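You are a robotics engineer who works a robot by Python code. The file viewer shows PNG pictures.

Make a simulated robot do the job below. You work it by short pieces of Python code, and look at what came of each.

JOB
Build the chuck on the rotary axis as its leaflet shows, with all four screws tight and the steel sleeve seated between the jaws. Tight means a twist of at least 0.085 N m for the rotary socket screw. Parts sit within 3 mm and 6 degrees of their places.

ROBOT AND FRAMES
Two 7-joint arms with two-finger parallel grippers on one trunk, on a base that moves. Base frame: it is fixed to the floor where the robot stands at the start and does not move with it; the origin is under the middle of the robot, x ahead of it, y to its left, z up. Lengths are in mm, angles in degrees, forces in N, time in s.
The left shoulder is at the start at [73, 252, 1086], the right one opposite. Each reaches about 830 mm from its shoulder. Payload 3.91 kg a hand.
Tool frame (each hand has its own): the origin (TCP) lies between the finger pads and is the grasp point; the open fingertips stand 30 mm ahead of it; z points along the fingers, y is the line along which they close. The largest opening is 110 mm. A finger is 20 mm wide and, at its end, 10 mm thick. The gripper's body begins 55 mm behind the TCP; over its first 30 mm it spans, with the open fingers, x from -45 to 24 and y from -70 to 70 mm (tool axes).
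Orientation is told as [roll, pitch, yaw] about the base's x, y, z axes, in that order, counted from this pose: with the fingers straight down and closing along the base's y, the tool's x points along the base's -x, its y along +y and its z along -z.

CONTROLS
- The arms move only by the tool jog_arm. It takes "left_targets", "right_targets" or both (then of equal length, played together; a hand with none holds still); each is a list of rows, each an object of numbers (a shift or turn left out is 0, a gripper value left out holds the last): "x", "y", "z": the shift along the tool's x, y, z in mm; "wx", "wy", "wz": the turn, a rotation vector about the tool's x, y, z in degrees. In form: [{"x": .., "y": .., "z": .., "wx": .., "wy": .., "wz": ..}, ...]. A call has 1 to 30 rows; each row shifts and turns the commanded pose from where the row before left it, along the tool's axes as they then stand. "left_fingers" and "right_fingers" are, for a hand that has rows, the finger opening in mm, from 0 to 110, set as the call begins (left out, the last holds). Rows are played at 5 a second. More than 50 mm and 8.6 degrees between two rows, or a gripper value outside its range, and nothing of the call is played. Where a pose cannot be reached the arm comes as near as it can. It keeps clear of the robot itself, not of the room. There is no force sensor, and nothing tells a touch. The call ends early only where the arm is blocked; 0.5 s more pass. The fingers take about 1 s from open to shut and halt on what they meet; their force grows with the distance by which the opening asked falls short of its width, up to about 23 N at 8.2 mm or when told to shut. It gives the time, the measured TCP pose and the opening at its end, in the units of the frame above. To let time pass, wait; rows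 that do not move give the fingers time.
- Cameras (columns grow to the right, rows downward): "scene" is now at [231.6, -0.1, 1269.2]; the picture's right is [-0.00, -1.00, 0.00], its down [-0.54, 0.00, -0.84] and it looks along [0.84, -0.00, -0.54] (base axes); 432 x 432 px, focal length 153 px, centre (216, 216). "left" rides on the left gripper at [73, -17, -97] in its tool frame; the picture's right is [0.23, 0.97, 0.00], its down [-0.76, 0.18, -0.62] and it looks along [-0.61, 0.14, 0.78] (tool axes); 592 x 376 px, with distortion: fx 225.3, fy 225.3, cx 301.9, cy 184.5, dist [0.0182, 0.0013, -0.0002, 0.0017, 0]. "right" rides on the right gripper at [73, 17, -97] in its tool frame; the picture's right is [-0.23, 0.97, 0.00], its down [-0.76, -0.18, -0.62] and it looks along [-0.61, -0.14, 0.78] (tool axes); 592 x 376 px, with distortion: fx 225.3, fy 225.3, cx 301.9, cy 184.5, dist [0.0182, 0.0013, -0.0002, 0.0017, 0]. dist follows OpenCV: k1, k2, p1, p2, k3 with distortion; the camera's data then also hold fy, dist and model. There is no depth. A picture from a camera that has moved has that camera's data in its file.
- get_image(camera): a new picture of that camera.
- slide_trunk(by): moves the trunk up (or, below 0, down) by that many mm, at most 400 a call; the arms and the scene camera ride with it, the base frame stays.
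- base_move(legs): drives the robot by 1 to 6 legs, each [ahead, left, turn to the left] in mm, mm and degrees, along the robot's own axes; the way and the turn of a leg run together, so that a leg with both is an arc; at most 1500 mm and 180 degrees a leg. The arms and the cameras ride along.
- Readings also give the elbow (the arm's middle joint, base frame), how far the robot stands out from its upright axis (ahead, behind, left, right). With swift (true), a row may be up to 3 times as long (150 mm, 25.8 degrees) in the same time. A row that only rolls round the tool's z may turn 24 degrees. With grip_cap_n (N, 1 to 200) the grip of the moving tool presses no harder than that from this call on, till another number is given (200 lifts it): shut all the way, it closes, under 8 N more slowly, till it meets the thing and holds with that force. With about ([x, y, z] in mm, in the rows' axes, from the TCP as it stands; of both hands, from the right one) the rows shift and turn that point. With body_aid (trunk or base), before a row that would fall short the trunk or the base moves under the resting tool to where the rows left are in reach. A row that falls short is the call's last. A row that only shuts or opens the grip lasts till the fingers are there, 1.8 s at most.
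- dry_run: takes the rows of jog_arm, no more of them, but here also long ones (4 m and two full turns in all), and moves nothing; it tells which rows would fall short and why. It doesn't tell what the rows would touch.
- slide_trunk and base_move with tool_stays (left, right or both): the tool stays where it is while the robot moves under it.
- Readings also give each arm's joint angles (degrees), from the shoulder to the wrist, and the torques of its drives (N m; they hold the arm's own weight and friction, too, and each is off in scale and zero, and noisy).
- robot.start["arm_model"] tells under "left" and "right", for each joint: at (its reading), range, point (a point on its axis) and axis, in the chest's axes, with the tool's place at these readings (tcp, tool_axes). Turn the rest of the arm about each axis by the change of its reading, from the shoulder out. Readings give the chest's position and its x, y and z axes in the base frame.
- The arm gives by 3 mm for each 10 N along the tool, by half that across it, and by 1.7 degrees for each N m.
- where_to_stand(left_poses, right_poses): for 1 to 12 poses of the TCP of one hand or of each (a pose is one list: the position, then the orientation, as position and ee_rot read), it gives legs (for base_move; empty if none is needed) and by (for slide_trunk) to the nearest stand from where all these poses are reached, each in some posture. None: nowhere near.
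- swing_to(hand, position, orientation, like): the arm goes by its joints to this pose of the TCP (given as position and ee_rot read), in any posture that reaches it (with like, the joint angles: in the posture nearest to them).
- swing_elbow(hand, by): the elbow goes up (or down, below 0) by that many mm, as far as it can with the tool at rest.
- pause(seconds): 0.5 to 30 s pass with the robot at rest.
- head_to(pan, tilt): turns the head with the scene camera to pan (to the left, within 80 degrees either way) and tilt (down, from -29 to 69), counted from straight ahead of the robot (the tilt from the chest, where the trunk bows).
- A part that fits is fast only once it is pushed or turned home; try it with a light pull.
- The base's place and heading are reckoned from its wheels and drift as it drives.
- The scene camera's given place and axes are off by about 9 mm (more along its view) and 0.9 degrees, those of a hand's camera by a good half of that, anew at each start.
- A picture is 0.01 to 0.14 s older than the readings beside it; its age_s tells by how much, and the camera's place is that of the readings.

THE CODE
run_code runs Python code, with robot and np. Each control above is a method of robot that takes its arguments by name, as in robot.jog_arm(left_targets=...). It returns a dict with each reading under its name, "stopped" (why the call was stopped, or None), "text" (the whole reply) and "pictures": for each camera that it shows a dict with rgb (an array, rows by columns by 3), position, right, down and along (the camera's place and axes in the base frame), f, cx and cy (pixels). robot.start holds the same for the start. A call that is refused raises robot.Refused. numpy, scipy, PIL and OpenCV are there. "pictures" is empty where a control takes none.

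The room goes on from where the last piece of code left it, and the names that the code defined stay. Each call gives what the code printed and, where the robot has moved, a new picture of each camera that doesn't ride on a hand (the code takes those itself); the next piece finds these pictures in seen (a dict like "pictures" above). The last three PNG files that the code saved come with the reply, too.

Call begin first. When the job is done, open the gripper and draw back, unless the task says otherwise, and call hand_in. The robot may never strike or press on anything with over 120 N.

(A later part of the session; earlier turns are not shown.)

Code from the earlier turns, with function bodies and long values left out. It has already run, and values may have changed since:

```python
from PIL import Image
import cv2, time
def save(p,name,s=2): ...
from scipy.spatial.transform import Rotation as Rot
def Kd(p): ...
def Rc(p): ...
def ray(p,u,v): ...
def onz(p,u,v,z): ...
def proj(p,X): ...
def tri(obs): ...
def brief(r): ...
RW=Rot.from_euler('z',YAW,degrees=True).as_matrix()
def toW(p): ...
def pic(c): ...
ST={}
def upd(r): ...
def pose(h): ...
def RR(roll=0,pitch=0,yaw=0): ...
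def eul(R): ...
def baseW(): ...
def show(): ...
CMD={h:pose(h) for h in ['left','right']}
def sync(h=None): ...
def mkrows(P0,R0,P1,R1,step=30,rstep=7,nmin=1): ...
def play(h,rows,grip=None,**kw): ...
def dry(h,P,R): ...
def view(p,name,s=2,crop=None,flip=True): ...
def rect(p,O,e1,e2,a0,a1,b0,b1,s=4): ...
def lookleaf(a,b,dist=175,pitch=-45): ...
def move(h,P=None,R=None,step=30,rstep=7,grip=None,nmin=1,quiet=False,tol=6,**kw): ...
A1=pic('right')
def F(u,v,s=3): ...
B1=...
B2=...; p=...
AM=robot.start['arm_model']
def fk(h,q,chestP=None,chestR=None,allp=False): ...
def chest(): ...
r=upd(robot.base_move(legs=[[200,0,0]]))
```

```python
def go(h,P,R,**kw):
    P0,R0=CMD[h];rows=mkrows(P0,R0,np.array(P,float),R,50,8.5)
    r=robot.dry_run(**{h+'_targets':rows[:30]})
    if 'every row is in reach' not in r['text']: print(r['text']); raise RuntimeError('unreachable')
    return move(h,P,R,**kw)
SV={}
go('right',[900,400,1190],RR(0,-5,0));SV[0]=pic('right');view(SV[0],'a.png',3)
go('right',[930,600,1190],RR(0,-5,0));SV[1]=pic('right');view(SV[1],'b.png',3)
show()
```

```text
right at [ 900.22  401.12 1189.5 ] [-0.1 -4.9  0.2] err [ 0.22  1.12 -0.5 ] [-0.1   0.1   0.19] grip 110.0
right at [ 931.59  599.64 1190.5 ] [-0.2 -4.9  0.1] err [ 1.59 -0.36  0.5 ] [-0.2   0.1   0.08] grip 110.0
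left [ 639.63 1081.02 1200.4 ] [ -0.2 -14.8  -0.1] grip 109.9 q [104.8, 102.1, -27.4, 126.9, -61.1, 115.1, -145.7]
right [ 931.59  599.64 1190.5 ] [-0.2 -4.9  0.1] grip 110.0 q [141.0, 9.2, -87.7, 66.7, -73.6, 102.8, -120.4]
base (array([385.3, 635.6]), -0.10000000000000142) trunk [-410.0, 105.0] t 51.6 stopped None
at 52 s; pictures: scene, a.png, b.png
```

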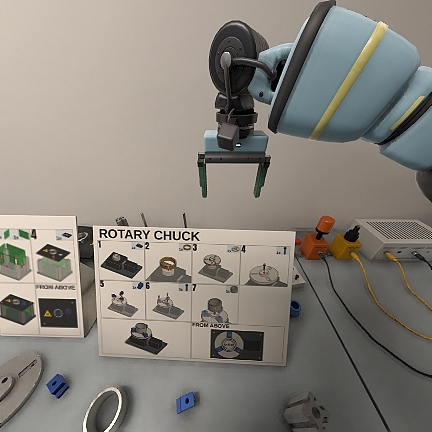

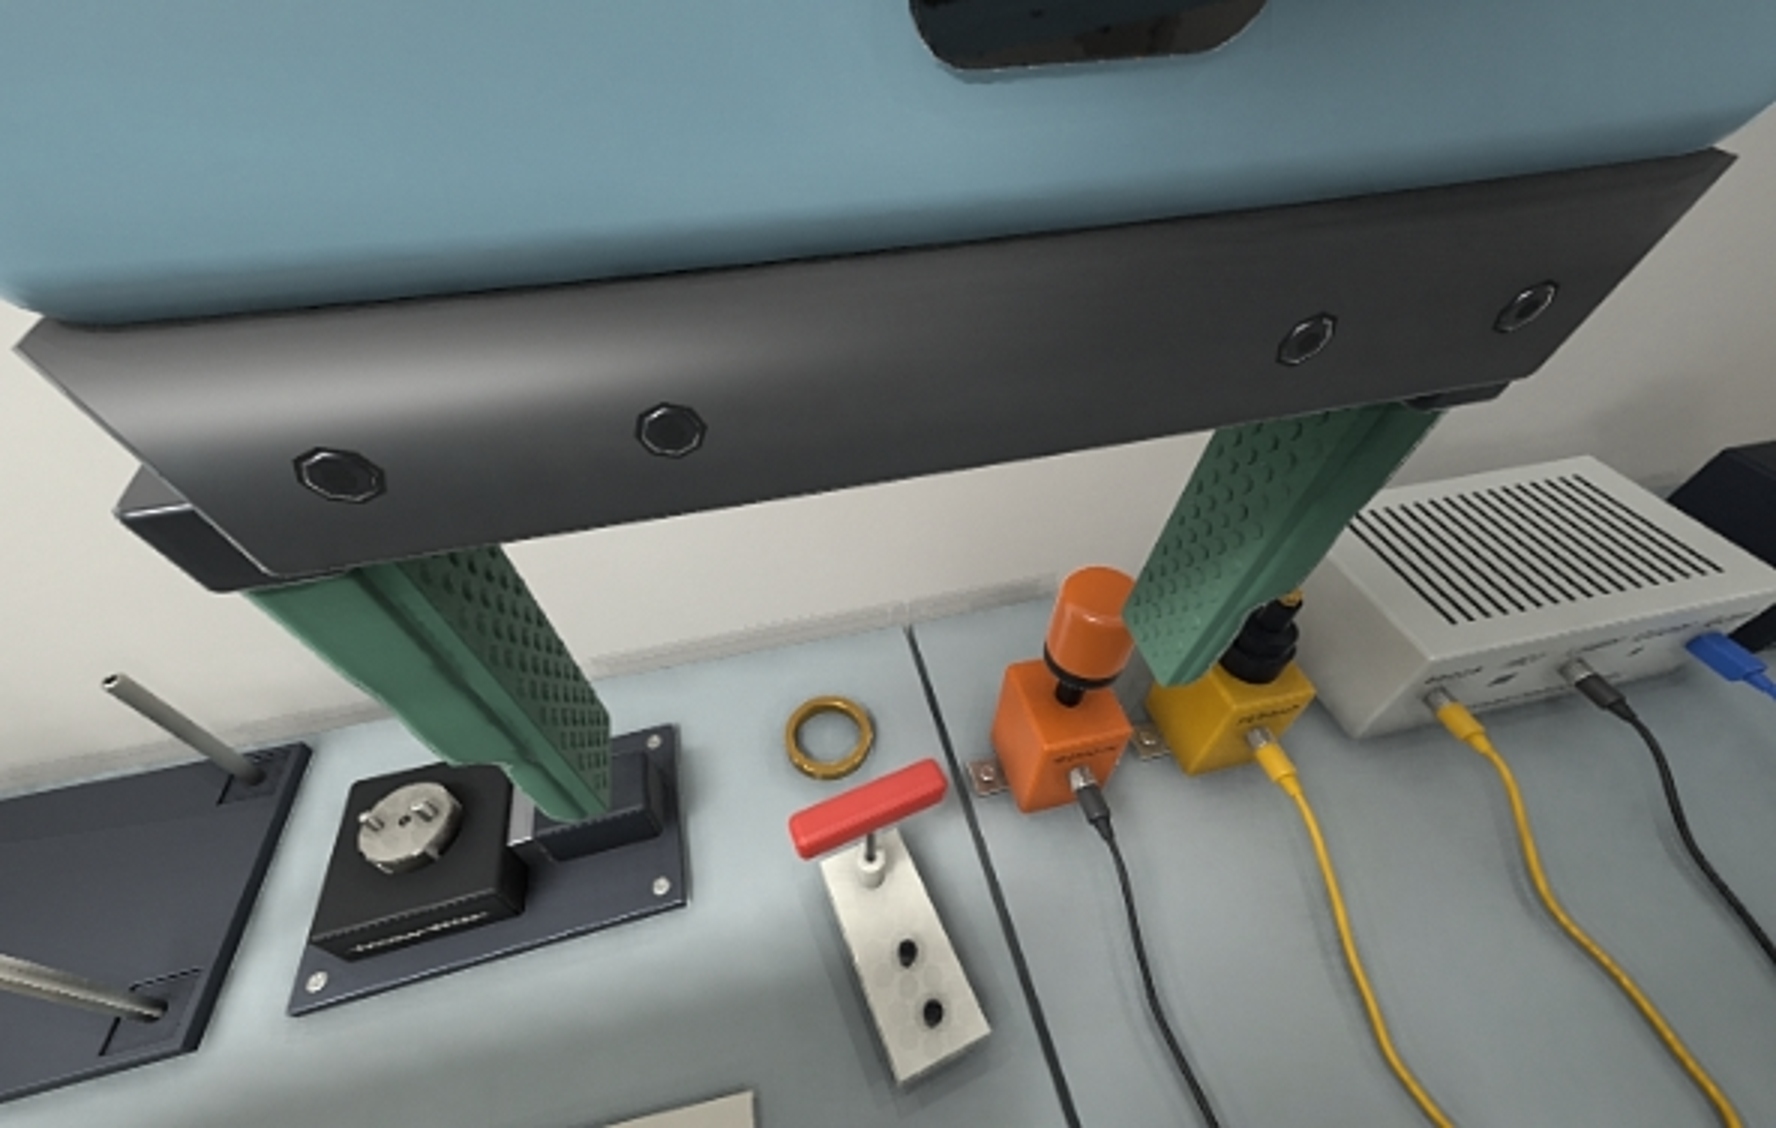

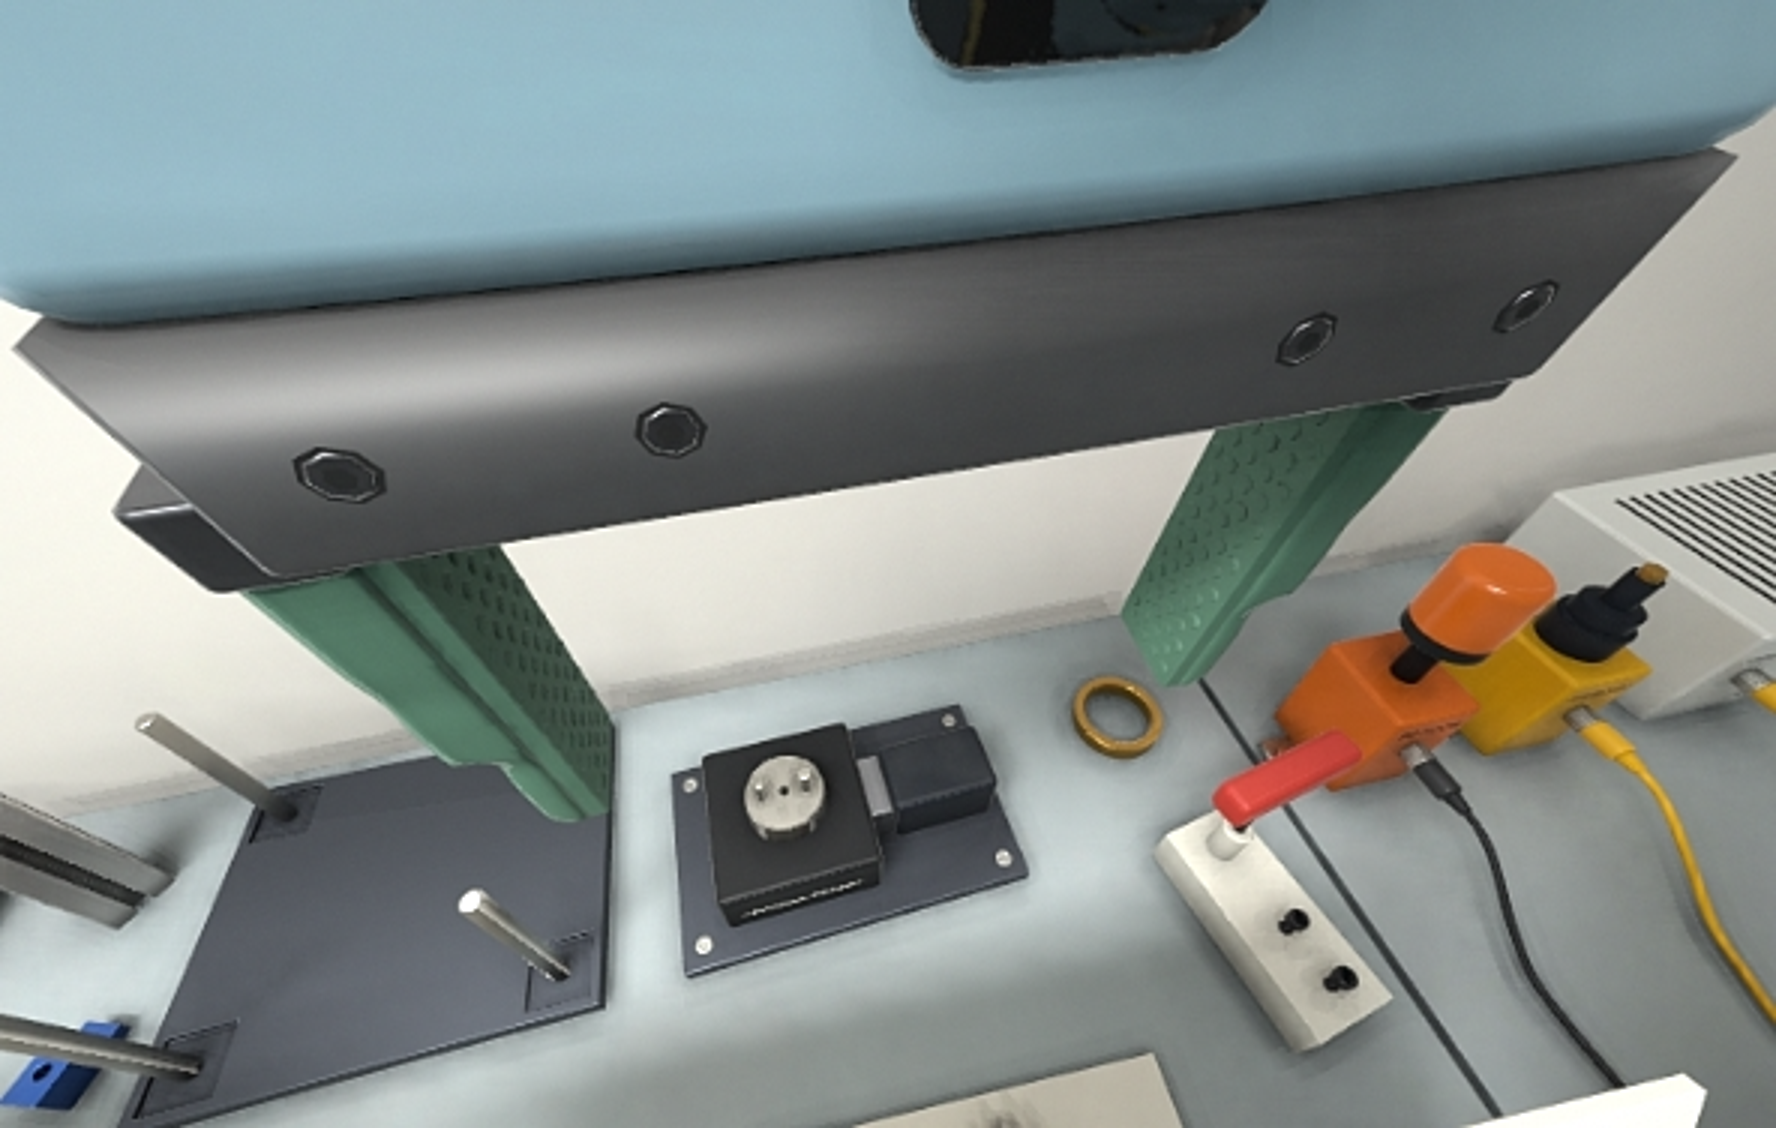

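```python
pp={'bolt_fl':((317,982),(703,945)),'bolt_fr':((660,886),(1004,858)),'bolt_br':((654,742),(948,721)),'hole':((404,821),(784,791)),
'rodtop_back':None,'rodbase_f':((155,1012),(563,975)),'ring':((830,732),(1118,712)),'orange':((1097,590),(1497,575)),'keyR':((800,830),(1228,800)),'leafbase':((752,1092),(1151,1054)),
'plate_fl':((289,1011),(688,972)),'plate_fr':((686,902),(1028,872)),'hous_fl':((311,940),(722,899)),'hous_fr':((505,890),(877,858)),'pinS':((367,819),(757,783)),'pinL':((418,803),(803,772))}
for n,v in pp.items():
    if v: print(n,*tri([(SV[0],*F(*v[0])),(SV[1],*F(*v[1]))]))
print('rodtop back R',tri([(SV[0],*F(111,682)),(A1,*F(378,858))]))
print('rodtop back L',tri([(SV[1],*F(148,719)),(A1,*F(35,938))]))
print('rodtop front R',tri([(SV[1],*F(472,901)),(A1,*F(258,1114))]))
print('table back',onz(SV[0],*F(907,628),850),onz(SV[1],*F(900,655),850),'wall line',onz(SV[0],*F(905,600),850))
print('jaw3',onz(SV[1],*F(42,1072),872),'leaf tr',onz(SV[1],*F(1690,1076),1125))
```

```text
bolt_fl [977.78 687.85 871.65] [0.38524454362794025, 0.38524454362798244]
bolt_fr [983.4  511.52 871.96] [0.2540470915618646, 0.2540470915621944]
bolt_br [1080.83  514.93  869.15] [0.20437998031571994, 0.20437998031558258]
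hole [1026.81  630.42  928.86] [0.13347771036024436, 0.133477710360658]
rodbase_f [980.65 759.51 875.84] [0.6279810304477103, 0.6279810304474628]
ring [1060.86  397.3   867.72] [0.17288672848665806, 0.1728867284869247]
orange [1010.72  262.97 1028.3 ] [2.4733648242081845, 2.4733648242079087]
keyR [952.68 425.47 972.08] [0.3455108286078043, 0.3455108286076859]
leafbase [879.16 470.96 859.  ] [0.5961377353636994, 0.5961377353637839]
plate_fl [966.11 695.94 873.65] [0.27673256454261735, 0.27673256454252193]
plate_fr [974.52 498.69 864.07] [0.7829841209599782, 0.782984120959895]
hous_fl [983.69 670.27 912.02] [1.0750398973029338, 1.0750398973029214]
hous_fr [990.82 586.76 898.35] [0.42957847601207105, 0.4295784760120962]
pinS [1028.5   643.71  938.39] [1.4440684706965328, 1.4440684706966966]
pinL [1028.8   618.51  940.8 ] [0.4349315139882676, 0.43493151398828667]
rodtop back R (array([1103.65,  754.28,  989.5 ]), [2.0805084482765617, 2.0805084482767535])
rodtop back L (array([1138.29,  963.98,  954.  ]), [2.0467711431976774, 2.0467711431975557])
rodtop front R (array([991.42, 771.64, 961.68]), [1.0221413522529692, 1.0221413522530725])
table back [1149.67  318.    850.  ] [1157.14  528.75  850.  ] wall line [1179.14  311.75  850.  ]
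jaw3 [1000.33 1001.21  872.  ] leaf tr [ 838.15  471.7  1125.  ]
at 52 s; pictures: none, as the robot has not moved
```

```python
from scipy.optimize import least_squares
def gridq(a,b,c,n=25,m=15):
    a,b,c=map(np.array,(a,b,c));return np.array([a+(b-a)*s+(c-a)*t for s in np.linspace(0,1,n) for t in np.linspace(0,1,m)])
def seg(a,b,n=12): a,b=np.array(a,float),np.array(b,float);return np.array([a+(b-a)*s for s in np.linspace(0,1,n)])
OBS={'leafA':gridq([690,470,850.],[722,916,850],[845,466,1127],45,20),
     'leafB':gridq([750,970,850.],[765,1412,850],[905,966,1130],45,20),
     'rods':np.vstack([seg([x,y,870],[x,y,985]) for x,y in [(981,762),(1105,762),(985,935),(1108,935)]]),
     'orange':seg([1010,263,880],[1010,263,1030]),'keyR':np.vstack([seg([952,425,975],[970,335,975]),seg([962,380,880],[962,380,975])]),
     'post':seg([625,480,850],[625,480,965])}
WALL=1162
def segd(Q,a,b):
    d=b-a;t=np.clip((Q-a)@d/(d@d+1e-9),0,1);return np.linalg.norm(Q-(a+t[:,None]*d),axis=1).min()
def handcaps(h,P,T):
    s=1 if h=='right' else -1
    L=lambda *v:P+T@np.array(v,float)
    return [('wrist',L(0,-25,-190),L(0,25,-190),52),('neck',L(0,0,-190),L(0,0,-110),48),('body',L(-10,-60,-85),L(-10,60,-85),38),('cam',L(75,17*s-15,-105),L(75,17*s+15,-105),30),('cable',L(75,17*s,-120),L(50,0,-190),20)]
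def caps(h,q,cp=None,cr=None):
    P,T,pts,axs=fk(h,q,cp,cr,allp=True);E,W=pts[3],pts[5]
    return [('upper',pts[1],E,65),('fore',E,E+(W-E)*0.72,63),('fore2',E+(W-E)*0.72,W,48)]+handcaps(h,P,T)
def clear(h,q=None,cp=None,cr=None,C=None):
    if C is None:
        q=ST[h+'_joint angles'] if q is None else q;C=caps(h,q,cp,cr)
    out=[]
    for n,a,b,r in C:
        for on,Q in OBS.items(): out.append((round(float(segd(Q,a,b)-r)),n,on))
        out.append((round(float(WALL-max(a[0],b[0])-r)),n,'wall'))
    return sorted(out)[:4]
def ik(h,P,T,q0,cp=None,cr=None,ez=None):
    if cp is None: cp,cr=chest()
    lo,hi=np.array(AM[h]['range']).T
    def f(q):
        p,t,pts,_=fk(h,q,cp,cr,allp=True)
        e=list(p-P)+list(Rot.from_matrix(t@T.T).as_rotvec()*300)+list((q-q0)*0.002)
        if ez is not None: e.append((pts[3][2]-ez)*0.02)
        return e
    s=least_squares(f,np.clip(q0,lo+1,hi-1),bounds=(lo,hi));return s.x,np.linalg.norm(s.fun[:6])
def stand(X,Y,lev):
    dx,z,t={0:(57,1095.5,30.7),60:(44,1156.6,25.7),110:(22,1208,18),160:(-11,1260.8,8.2)}[lev]
    return np.array([X+dx,Y-5,z]),Rot.from_euler('y',t,degrees=True).as_matrix()
print(clear('right'),RW.T@ST['right_elbow'])
q0=np.array(ST['right_joint angles'])
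for X,Y,lev in [(385,636,60),(450,636,60),(450,760,60),(470,760,110),(480,760,160),(480,850,160)]:
    cp,cr=stand(X,Y,lev)
    for ez in (1200,1270,1340,1450):
        q,e=ik('right',np.array([1027,630,940.]),RR(),q0,cp,cr,ez)
        print(X,Y,lev,ez,round(e,1),q.round(),fk('right',q,cp,cr,True)[2][3].round(),clear('right',q,cp,cr)[:2])
```

```text
[(128, 'body', 'leafA'), (131, 'cam', 'leafA'), (134, 'fore', 'leafA'), (137, 'neck', 'leafA')] [ 746.73  356.97 1287.8 ]
385 636 60 1200 0.0 [ 128.  -16. -147.   32.  -30.   74. -148.] [ 761.  484. 1189.] [(-22, 'fore', 'leafA'), (40, 'upper', 'leafA')]
385 636 60 1270 0.1 [ 128.  -16. -147.   32.  -30.   74. -148.] [ 761.  484. 1189.] [(-21, 'fore', 'leafA'), (40, 'upper', 'leafA')]
385 636 60 1340 0.2 [ 128.  -16. -147.   32.  -30.   74. -148.] [ 761.  484. 1190.] [(-21, 'fore', 'leafA'), (40, 'upper', 'leafA')]
385 636 60 1450 0.3 [ 128.  -16. -147.   32.  -30.   74. -148.] [ 761.  484. 1190.] [(-21, 'fore', 'leafA'), (41, 'upper', 'leafA')]
450 636 60 1200 0.0 [ 127.    2. -113.   65.  -70.   75. -123.] [ 842.  393. 1200.] [(8, 'fore', 'leafA'), (38, 'upper', 'leafA')]
450 636 60 1270 0.0 [ 142.  -10. -146.   65.  -31.   58. -137.] [ 814.  455. 1269.] [(36, 'fore', 'leafA'), (62, 'body', 'rods')]
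450 636 60 1340 0.0 [ 142.  -11. -147.   65.  -29.   58. -138.] [ 813.  458. 1271.] [(37, 'fore', 'leafA'), (62, 'body', 'rods')]
450 636 60 1450 0.1 [ 142.  -11. -147.   65.  -29.   58. -138.] [ 813.  458. 1271.] [(37, 'fore', 'leafA'), (62, 'body', 'rods')]
450 760 60 1200 0.0 [ 127.   22. -111.   79.  -76.   76. -126.] [ 827.  405. 1200.] [(1, 'fore', 'leafA'), (31, 'upper', 'leafA')]
450 760 60 1270 0.0 [ 141.   13. -137.   79.  -53.   60. -134.] [ 819.  450. 1270.] [(38, 'fore', 'leafA'), (62, 'body', 'rods')]
450 760 60 1340 0.0 [ 146.    7. -147.   79.  -40.   54. -141.] [ 812.  480. 1293.] [(45, 'fore', 'leafA'), (62, 'body', 'rods')]
450 760 60 1450 0.1 [ 146.    7. -147.   79.  -40.   54. -141.] [ 812.  480. 1293.] [(46, 'fore', 'leafA'), (62, 'body', 'rods')]
470 760 110 1200 0.0 [ 109.   22. -104.   78.  -86.   76. -125.] [ 830.  403. 1200.] [(2, 'fore', 'leafA'), (32, 'upper', 'leafA')]
470 760 110 1270 0.0 [ 123.   15. -129.   78.  -65.   61. -130.] [ 831.  437. 1270.] [(43, 'fore', 'leafA'), (62, 'body', 'rods')]
470 760 110 1340 0.0 [ 131.    6. -147.   78.  -45.   50. -139.] [ 826.  482. 1311.] [(56, 'fore', 'leafA'), (62, 'body', 'rods')]
470 760 110 1450 0.1 [ 131.    6. -147.   78.  -45.   50. -139.] [ 826.  482. 1311.] [(56, 'fore', 'leafA'), (62, 'body', 'rods')]
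480 760 160 1200 0.0 [  89.   19.  -97.   67.  -95.   77. -131.] [ 808.  424. 1200.] [(-5, 'fore', 'leafA'), (27, 'upper', 'leafA')]
480 760 160 1270 0.0 [ 103.   13. -126.   67.  -70.   61. -133.] [ 819.  450. 1270.] [(38, 'fore', 'leafA'), (62, 'body', 'rods')]
480 760 160 1340 0.0 [ 112.    4. -147.   67.  -45.   50. -142.] [ 818.  494. 1312.] [(54, 'fore', 'leafA'), (62, 'body', 'rods')]
480 760 160 1450 0.1 [ 112.    4. -147.   67.  -45.   50. -142.] [ 818.  494. 1313.] [(54, 'fore', 'leafA'), (62, 'body', 'rods')]
480 850 160 1200 0.0 [  88.   30.  -95.   72.  -95.   77. -138.] [ 786.  451. 1200.] [(-10, 'fore', 'leafA'), (30, 'upper', 'leafA')]
480 850 160 1270 0.0 [ 104.   25. -125.   72.  -74.   61. -139.] [ 801.  474. 1270.] [(32, 'fore', 'leafA'), (62, 'body', 'rods')]
480 850 160 1340 0.0 [ 113.   16. -147.   72.  -51.   49. -147.] [ 809.  517. 1317.] [(52, 'fore', 'leafA'), (62, 'body', 'rods')]
480 850 160 1450 0.1 [ 113.   16. -147.   72.  -51.   49. -147.] [ 809.  517. 1317.] [(52, 'fore', 'leafA'), (62, 'body', 'rods')]
at 52 s; pictures: none, as the robot has not moved
```

```python
go('right',[850,450,1230],RR(0,-15,0))
r=upd(robot.slide_trunk(by=50,tool_stays='both'));sync();print(chest())
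go('left',[480,1100,1100],RR(0,-5,0))
go('left',[440,1050,980],RR(-25,10,0))
p=pic('left');view(p,'a.png',3);B3=p;show()
```

```text
right at [ 850.81  451.22 1229.3 ] [  0.2 -15.1   0.2] err [ 0.81  1.22 -0.7 ] [ 0.19 -0.1   0.25] grip 110.0
(array([ 410.69,  633.27, 1207.8 ]), array([[ 0.94,  0.  ,  0.33],
       [-0.  ,  1.  , -0.  ],
       [-0.33,  0.  ,  0.94]]))
left hand would fall short: row 3, 4 (row 3: joint 4 at its end (1 is at the shoulder); short by 22.0 mm and 1.0 degrees; the last pose is in reach with the trunk moved by -50.0 mm; with body_aid the robot looks for a place from which the rows are in reach)
Traceback (most recent call last):
  File "code24", line 4, in <module>
    go('left',[480,1100,1100],RR(0,-5,0))
    ~~^^^^^^^^^^^^^^^^^^^^^^^^^^^^^^^^^^^
  File "code21", line 5, in go
    if 'every row is in reach' not in r['text']: print(r['text']); raise RuntimeError('unreachable')
                                                                   ^^^^^^^^^^^^^^^^^^^^^^^^^^^^^^^^^
RuntimeError: unreachable
at 54 s; pictures: scene
```

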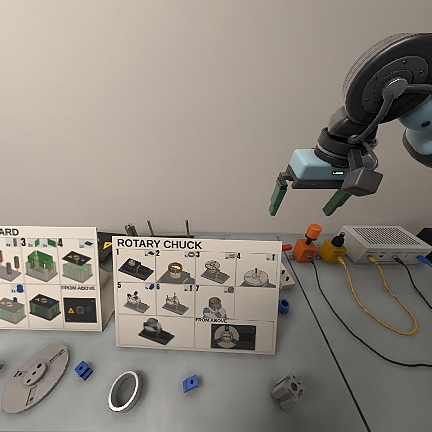

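```python
go('left',[470,1220,1120],RR(0,-5,0))
go('left',[420,1130,950],RR(-25,10,0))
p=pic('left');view(p,'a.png',3);B3=p;show()
```

```text
left hand would fall short: row 4, 5 (row 4: joint 6, 7 at its end (1 is at the shoulder); short by 48.0 mm and 2.0 degrees; another posture of the arm reaches the last pose; with body_aid the robot looks for a place from which the rows are in reach)
Traceback (most recent call last):
  File "code25", line 2, in <module>
    go('left',[470,1220,1120],RR(0,-5,0))
    ~~^^^^^^^^^^^^^^^^^^^^^^^^^^^^^^^^^^^
  File "code21", line 5, in go
    if 'every row is in reach' not in r['text']: print(r['text']); raise RuntimeError('unreachable')
                                                                   ^^^^^^^^^^^^^^^^^^^^^^^^^^^^^^^^^
RuntimeError: unreachable
at 54 s; pictures: scene
```

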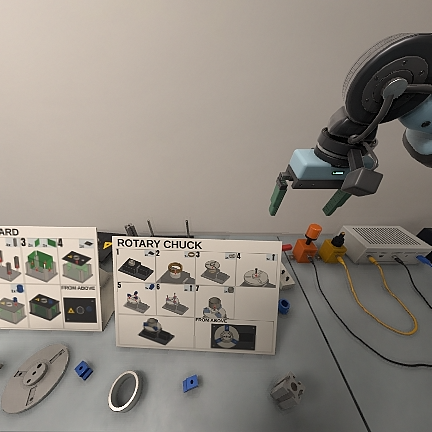

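```python
show()
for P,R in [([470,1220,1050],RR(0,-5,45)),([450,1200,950],RR(0,0,45)),([450,1150,950],RR(-20,10,30)),([480,1150,980],RR(0,0,30))]:
    dry('left',P,R)
```

```text
left [ 640.95 1080.51 1198.3 ] [ -0.1 -14.7  -0.2] grip 109.9 q [100.7, 107.6, -42.5, 132.5, -67.2, 103.2, -149.5]
right [ 852.67  449.98 1228.9 ] [  0.1 -14.8   0.2] grip 110.0 q [139.0, 40.9, -90.1, 105.3, -76.6, 96.1, -115.0]
base (array([385.22, 635.55]), -0.10000000000000142) trunk [-460.0, 55.0] t 54.4 stopped None
every row is in reach
every row is in reach
every row is in reach
every row is in reach
at 54 s; pictures: scene
```

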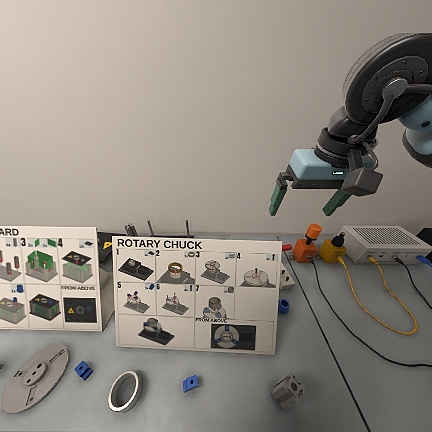

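```python
r=upd(robot.base_move(legs=[[0,110,0],[75,0,0]]));sync();show();print(ST['stands out'],RW.T@ST['right_elbow'],clear('right'),clear('left'))
go('right',[960,620,1190],RR(0,0,0));print(RW.T@ST['right_elbow'],ST['right_joint angles'])
r=upd(robot.swing_elbow(hand='right',by=80));print(RW.T@ST['right_elbow'],ST['right_joint angles'],pose('right')[0]);print(r['text'][-700:])
```

```text
left [ 714.73 1192.36 1201.1 ] [ -0.3 -14.9  -0. ] grip 109.9 q [100.9, 107.6, -42.3, 132.4, -67.1, 103.3, -149.5]
right [ 928.39  562.24 1231.8 ] [  0.2 -15.    0.3] grip 110.0 q [139.2, 40.8, -90.0, 105.3, -76.5, 96.2, -115.0]
base (array([464.12, 742.03]), 0.0) trunk [-457.0, 57.0] t 57.3 stopped None
[494.0, 280.0, 649.0, 511.0] [ 742.72  297.81 1333.2 ] [(158, 'cam', 'leafA'), (160, 'body', 'leafA'), (168, 'neck', 'leafA'), (183, 'cable', 'leafA')] [(221, 'body', 'leafB'), (239, 'neck', 'leafB'), (284, 'body', 'leafA'), (301, 'wrist', 'leafB')]
right at [ 961.61  620.67 1189.2 ] [ 0.   0.1 -0.4] err [ 1.61  0.67 -0.8 ] [ 0.   0.1 -0.4] grip 110.0
[ 795.19  370.1  1318.9 ] [132.0, 26.7, -91.6, 86.8, -70.1, 99.5, -118.2]
[ 758.03  387.01 1398.  ] [149.3, 22.3, -118.1, 86.7, -52.6, 83.8, -127.2] [ 961.51  620.04 1189.  ]
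07.6, -42.6, 132.5, -67.3, 103.1, -149.5]
left_joint torques: [3.44, 1.33, 3.44, -1.81, -0.27, 0.05, 0.09]
left_elbow: [1024.4, 931.0, 1235.4]
right_position: [1142.4, 62.2, 1189.0]
right_ee_rot: [-0.1, 0.2, -29.6]
right_grip_width: 110.0
right_joint angles: [149.3, 22.3, -118.1, 86.7, -52.6, 83.8, -127.2]
right_joint torques: [14.8, 0.02, 6.39, -3.64, -0.12, -0.09, -0.09]
right_elbow: [850.2, -39.4, 1398.0]
trunk travel left (down, up): [-457.0, 57.0]
robot x, y, heading: [771.0, 414.5, -29.7]
stands out: [552.0, 280.0, 649.0, 432.0]
chest position: [791.7, 406.0, 1208.7]
chest axes: [[0.8204, -0.4673, -0.3296], [0.495, 0.8689, 0.0001], [0.2864, -0.1633, 0.9441]]
head pan, tilt: [0.0, 35.0]
at 60 s; pictures: scene
```

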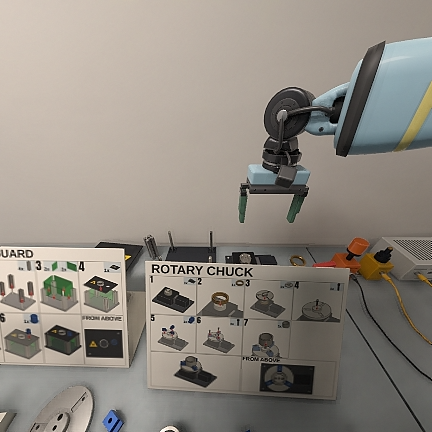

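```python
def st(h='right'):
    print('  elbow',RW.T@ST[h+'_elbow'],'q',ST[h+'_joint angles'],clear(h)[:3])
for P in ([1000,620,1160],[1005,620,1120],[1005,620,1080]):
    go('right',P,RR());st()
    if clear('right')[0][0]<60: break
p=pic('right');view(p,'a.png',3)
```

```text
right at [1001.22  620.25 1159.9 ] [-0.1  0.2  0.1] err [ 1.22  0.25 -0.1 ] [-0.1  0.2  0.1] grip 110.0
  elbow [ 777.22  408.67 1371.9 ] q [144.1, 18.9, -119.9, 78.3, -54.2, 82.4, -132.1] [(107, 'wrist', 'wall'), (112, 'body', 'wall'), (112, 'fore2', 'wall')]
right at [1003.73  620.29 1120.2 ] [-0.1  0.2  0.1] err [-1.27  0.29  0.2 ] [-0.1  0.2  0.1] grip 110.0
  elbow [ 791.14  403.25 1356.1 ] q [140.7, 19.5, -120.8, 80.6, -57.0, 78.4, -130.7] [(91, 'cam', 'leafA'), (105, 'wrist', 'wall'), (109, 'body', 'wall')]
right at [1005.81  619.87 1079.2 ] [-0.1  0.1  0.1] err [ 0.81 -0.13 -0.8 ] [-0.1  0.1  0.1] grip 110.0
  elbow [ 798.45  407.19 1342.6 ] q [137.4, 19.4, -122.8, 82.4, -59.3, 73.7, -129.5] [(62, 'cam', 'leafA'), (83, 'cable', 'leafA'), (105, 'wrist', 'wall')]
at 62 s; pictures: scene, a.png
```

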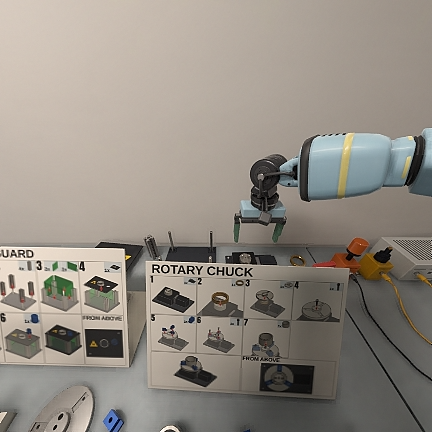

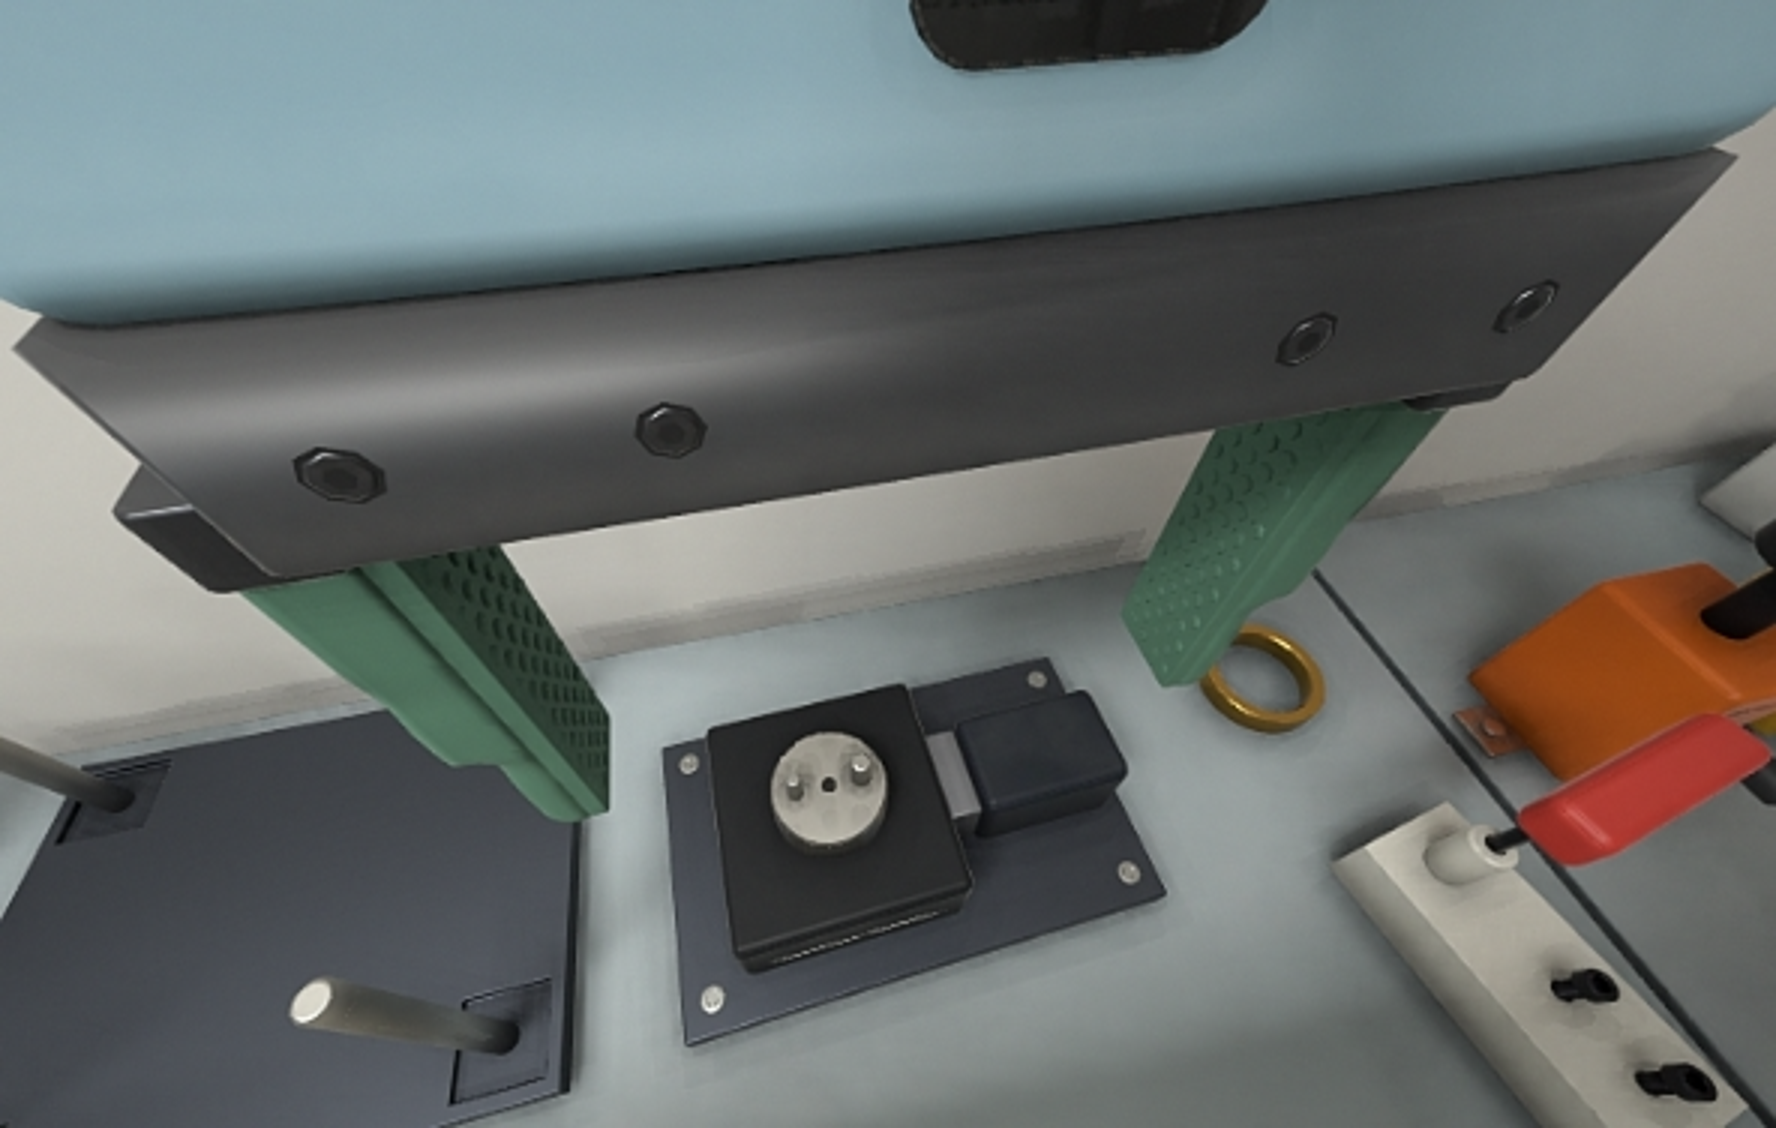

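```python
def pathclear(h,P,R,n=8):
    P0,R0=CMD[h];rv=Rot.from_matrix(R0.T@R).as_rotvec();w=(999,)
    for s in np.linspace(0,1,n+1)[1:]:
        c=clear(h,C=handcaps(h,P0+(np.array(P)-P0)*s,R0@Rot.from_rotvec(rv*s).as_matrix()))[0]
        if c[0]<w[0]: w=c
    return w
def sgo(h,P,R=None,minc=25,**kw):
    R=CMD[h][1] if R is None else R
    w=pathclear(h,P,R)
    if w[0]<minc: raise RuntimeError('path clearance %s'%(w,))
    r=go(h,P,R,**kw)
    c=clear(h)[0]
    if c[0]<minc: print('LOW CLEARANCE',c)
    return r
def shot(h='right'):
    p=pic(h);p['tcp'],p['T']=pose(h);p['grip']=ST[h+'_grip_width'];p['q']=ST[h+'_joint angles'];return p
CAL=[shot()]
for P,e in [([1010,560,1080],(0,0,0)),([1010,650,1130],(0,0,0)),([1000,600,1130],(0,10,-20)),([1010,600,1100],(12,0,0)),([1015,620,1100],(-12,0,15)),([1010,580,1080],(0,0,40)),([1020,570,1080],(0,0,80)),([1020,570,1080],(0,0,40)),([1015,600,1040],(0,0,10))]:
    sgo('right',P,RR(*e),quiet=True);CAL.append(shot());print(e,clear('right')[0],ST['right_joint angles'])
for p in CAL: print(p['T'].T@(p['position']-p['tcp']),Rot.from_matrix(p['T'].T@Rc(p)).as_rotvec(degrees=True))
def sheet(ps,name,cols=3,s=1,flip=True):
    ims=[Image.fromarray(p['rgb'] if isinstance(p,dict) else p) for p in ps]
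    if flip: ims=[i.rotate(180) for i in ims]
    w,h=ims[0].size;w=int(w*s);h=int(h*s);rows=(len(ims)+cols-1)//cols;S=Image.new('RGB',(w*cols,h*rows))
    for i,im in enumerate(ims): S.paste(im.resize((w,h),Image.BICUBIC),((i%cols)*w,(i//cols)*h))
    S.save(name)
sheet(CAL,'a.png')
```

```text
(0, 0, 0) (71, 'cam', 'leafA') [139.5, 26.6, -125.3, 84.4, -60.3, 74.3, -134.9]
(0, 0, 0) (100, 'cam', 'leafA') [140.6, 14.6, -120.0, 75.7, -55.0, 79.8, -130.4]
(0, 10, -20) (72, 'wrist', 'wall') [140.8, 20.0, -123.4, 74.5, -46.9, 84.4, -118.3]
(12, 0, 0) (80, 'cam', 'leafA') [137.0, 28.4, -118.8, 84.0, -55.6, 70.6, -135.5]
(-12, 0, 15) (66, 'cam', 'leafA') [139.7, 13.6, -123.6, 79.0, -64.6, 81.1, -141.4]
(0, 0, 40) (68, 'body', 'wall') [133.6, 26.9, -116.3, 83.7, -66.4, 78.8, -170.6]
right hand would fall short: row 2, 3, 4, 5 (row 2: joint 7 at its end (1 is at the shoulder); short by 3.0 mm and 8.0 degrees; another posture of the arm reaches the last pose; with body_aid the robot looks for a place from which the rows are in reach)
Traceback (most recent call last):
  File "code29", line 20, in <module>
    sgo('right',P,RR(*e),quiet=True);CAL.append(shot());print(e,clear('right')[0],ST['right_joint angles'])
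    ~~~^^^^^^^^^^^^^^^^^^^^^^^^^^^^^
  File "code29", line 12, in sgo
    r=go(h,P,R,**kw)
  File "code21", line 5, in go
    if 'every row is in reach' not in r['text']: print(r['text']); raise RuntimeError('unreachable')
                                                                   ^^^^^^^^^^^^^^^^^^^^^^^^^^^^^^^^^
RuntimeError: unreachable
at 69 s; pictures: scene
```

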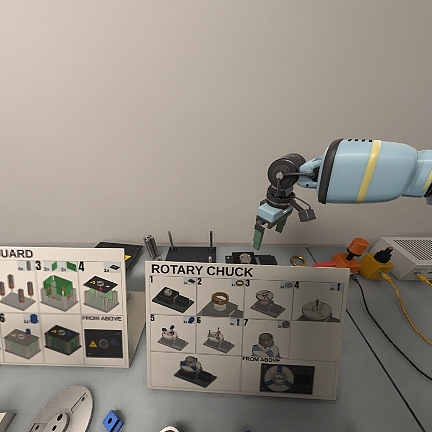

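```python
for P,e in [([1015,600,1050],(0,0,10)),([1020,620,1080],(0,0,-40)),([1020,620,1090],(0,0,-85)),([1010,640,1120],(0,0,-125)),([1020,620,1090],(0,0,-60)),([1020,620,1060],(0,0,0))]:
    sgo('right',P,RR(*e),quiet=True);CAL.append(shot());print(e,clear('right')[0],ST['right_joint angles'])
for p in CAL: print(p['T'].T@(p['position']-p['tcp']),Rot.from_matrix(p['T'].T@Rc(p)).as_rotvec(degrees=True))
def sheet(ps,name,cols=3,s=1,flip=True):
    ims=[Image.fromarray(p['rgb'] if isinstance(p,dict) else p) for p in ps]
    if flip: ims=[i.rotate(180) for i in ims]
    w,h=ims[0].size;w=int(w*s);h=int(h*s);rows=(len(ims)+cols-1)//cols;S=Image.new('RGB',(w*cols,h*rows))
    for i,im in enumerate(ims): S.paste(im.resize((w,h),Image.BICUBIC),((i%cols)*w,(i//cols)*h))
    S.save(name)
sheet(CAL,'a.png')
```

```text
(0, 0, 10) (55, 'cam', 'leafA') [133.0, 22.1, -121.2, 81.7, -64.0, 73.3, -140.5]
(0, 0, -40) (58, 'body', 'wall') [137.0, 17.7, -123.6, 78.0, -57.8, 74.3, -92.3]
(0, 0, -85) (44, 'body', 'wall') [140.7, 16.8, -126.2, 78.1, -54.3, 73.9, -48.5]
(0, 0, -125) (55, 'cam', 'wall') [144.0, 14.6, -125.6, 78.0, -51.1, 75.7, -7.2]
(0, 0, -60) (47, 'body', 'wall') [133.1, 19.7, -116.6, 77.3, -63.2, 79.0, -70.5]
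(0, 0, 0) (64, 'cam', 'leafA') [126.9, 21.5, -110.8, 78.6, -70.6, 80.4, -127.7]
[ 74.33  17.62 -97.2 ] [-27.5  -34.45  98.58]
[ 74.83  17.95 -97.54] [-27.45 -34.56  98.65]
[ 73.38  16.88 -97.47] [-27.51 -34.49  98.73]
[ 74.09  17.55 -96.46] [-27.38 -34.51  98.88]
[ 73.79  20.1  -97.48] [-27.47 -34.58  98.69]
[ 72.99  17.4  -96.53] [-27.4  -34.57  98.69]
[ 73.19  18.38 -98.5 ] [-27.52 -34.54  98.79]
[ 75.7   16.94 -95.71] [-27.48 -34.55  98.78]
[ 73.53  17.51 -96.94] [-27.38 -34.59  98.85]
[ 73.61  19.09 -97.3 ] [-27.4  -34.68  98.69]
[ 74.52  14.07 -98.89] [-27.41 -34.55  98.77]
[ 73.95  16.58 -97.13] [-27.28 -34.53  98.84]
[ 73.43  16.47 -98.23] [-27.46 -34.51  98.72]
at 82 s; pictures: scene, a.png
```

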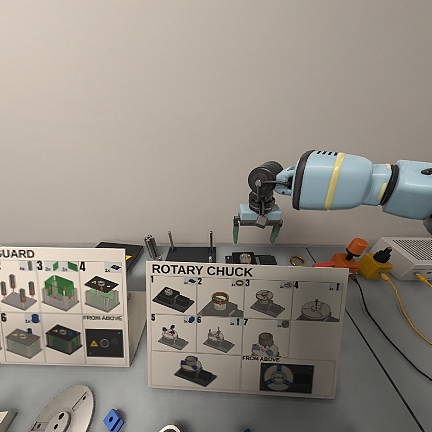

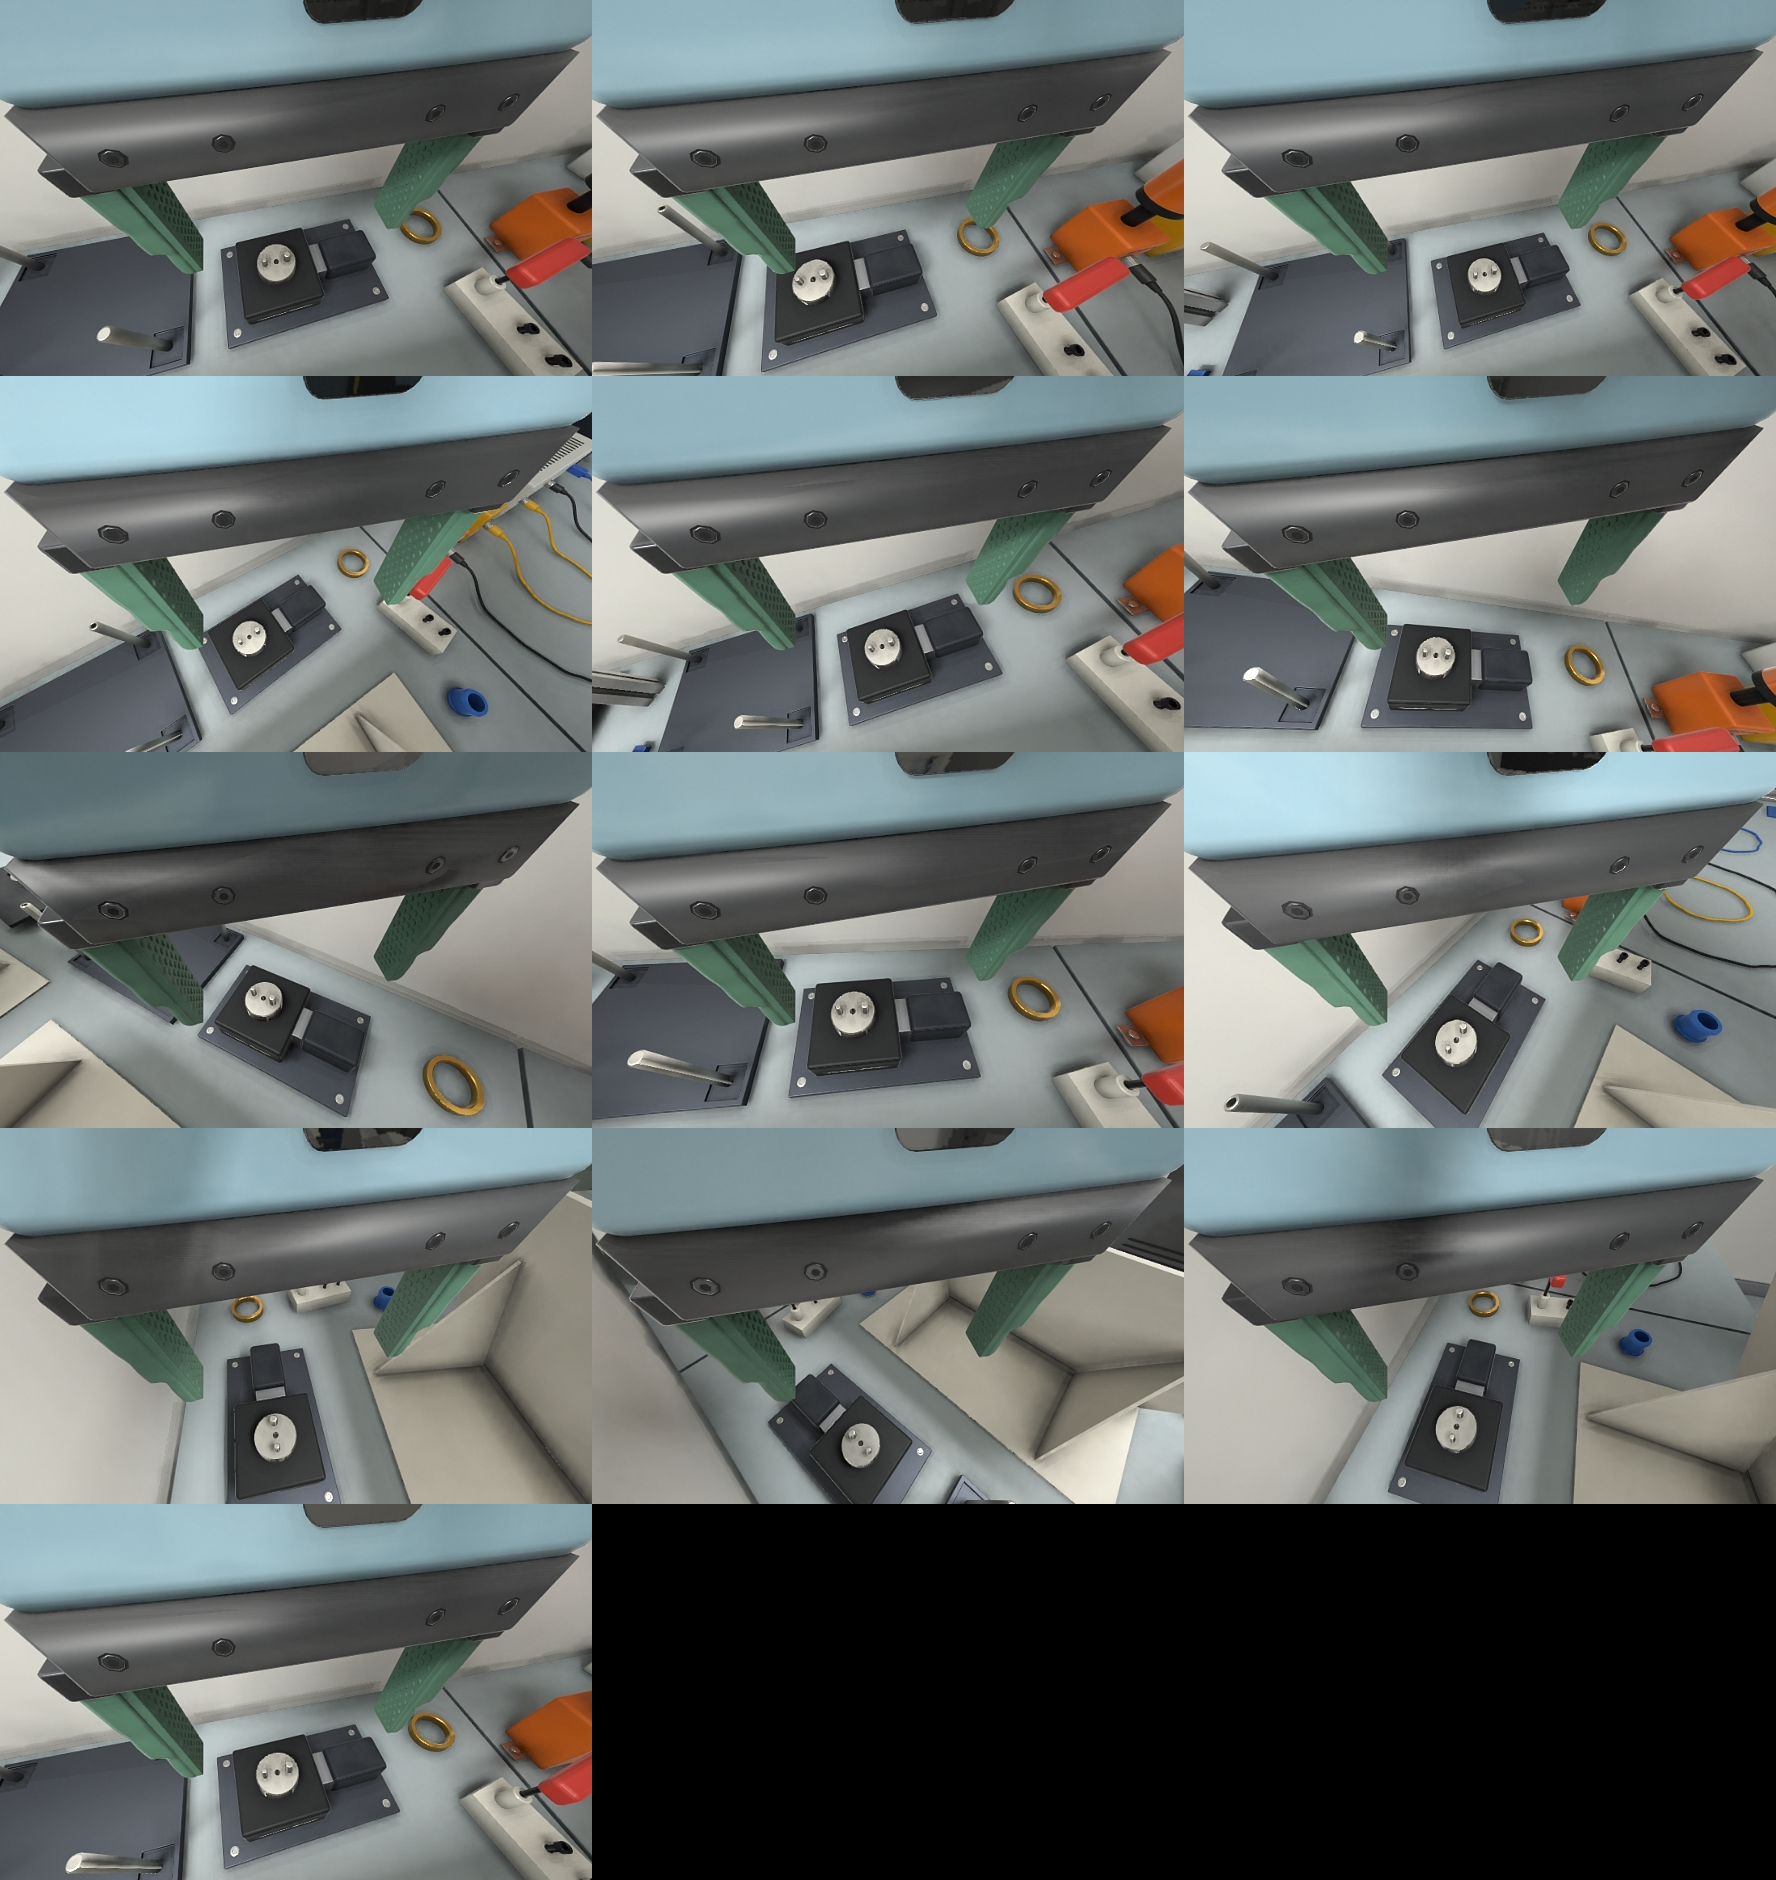

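```python
from scipy import ndimage as ndi
def blob(p,uv,rad,sign=1,win=12,minc=25):
    g=p['rgb'].astype(float).mean(2)*sign
    u,v=int(round(uv[0])),int(round(uv[1]));H,W=g.shape
    if not(4<u<W-4 and 4<v<H-4): return None
    d=ndi.gaussian_filter(g,rad*0.6)-ndi.gaussian_filter(g,rad*1.4)
    yy,xx=np.mgrid[:H,:W];m=(xx-uv[0])**2+(yy-uv[1])**2<=win*win
    dd=np.where(m,d,-1e9);v,u=np.unravel_index(dd.argmax(),dd.shape);c=np.array([u,v],float)
    for it in range(3):
        r=np.hypot(xx-c[0],yy-c[1]);ring=g[(r>rad*1.35+0.7)&(r<rad*1.35+2.2)];core=g[r<max(1.0,rad*0.6)]
        bg=np.median(ring);fg=np.median(core)
        if fg-bg<minc: return None
        if np.percentile(ring,85)-bg>0.45*(fg-bg): return None
        w=np.clip((g-bg-0.2*(fg-bg))/(0.55*(fg-bg)),0,1)*(r<rad*1.35+0.7)
        c=np.array([(w*xx).sum(),(w*yy).sum()])/w.sum()
    return c
FID={'fl':[977.8,687.9,868],'fr':[983.4,511.5,868],'br':[1080.8,515,868],'bl':[1075,691,868],'hole':[1026.8,630.4,926]}
obs=[]
for i,p in enumerate(CAL):
    for n,X in FID.items():
        X=np.array(X,float);uv=proj(p,X)[0];dist=np.linalg.norm(X-p['position'])
        c=blob(p,uv,(4.5 if n!='hole' else 2.6)*225/dist*1.1,1 if n!='hole' else -1,win=12 if n!='hole' else 7)
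        if c is not None: obs.append((i,n,c))
ims=[]
for i,p in enumerate(CAL):
    im=cv2.resize(p['rgb'],None,fx=2,fy=2,interpolation=cv2.INTER_CUBIC)
    for j,n,c in obs:
        if j==i: cv2.drawMarker(im,(int(c[0]*2+1),int(c[1]*2+1)),(255,0,0),cv2.MARKER_CROSS,10,1)
    ims.append(im[:380,350:850])
sheet(ims,'a.png',4);print(len(obs))
```

```text
55
at 82 s; pictures: a.png
```

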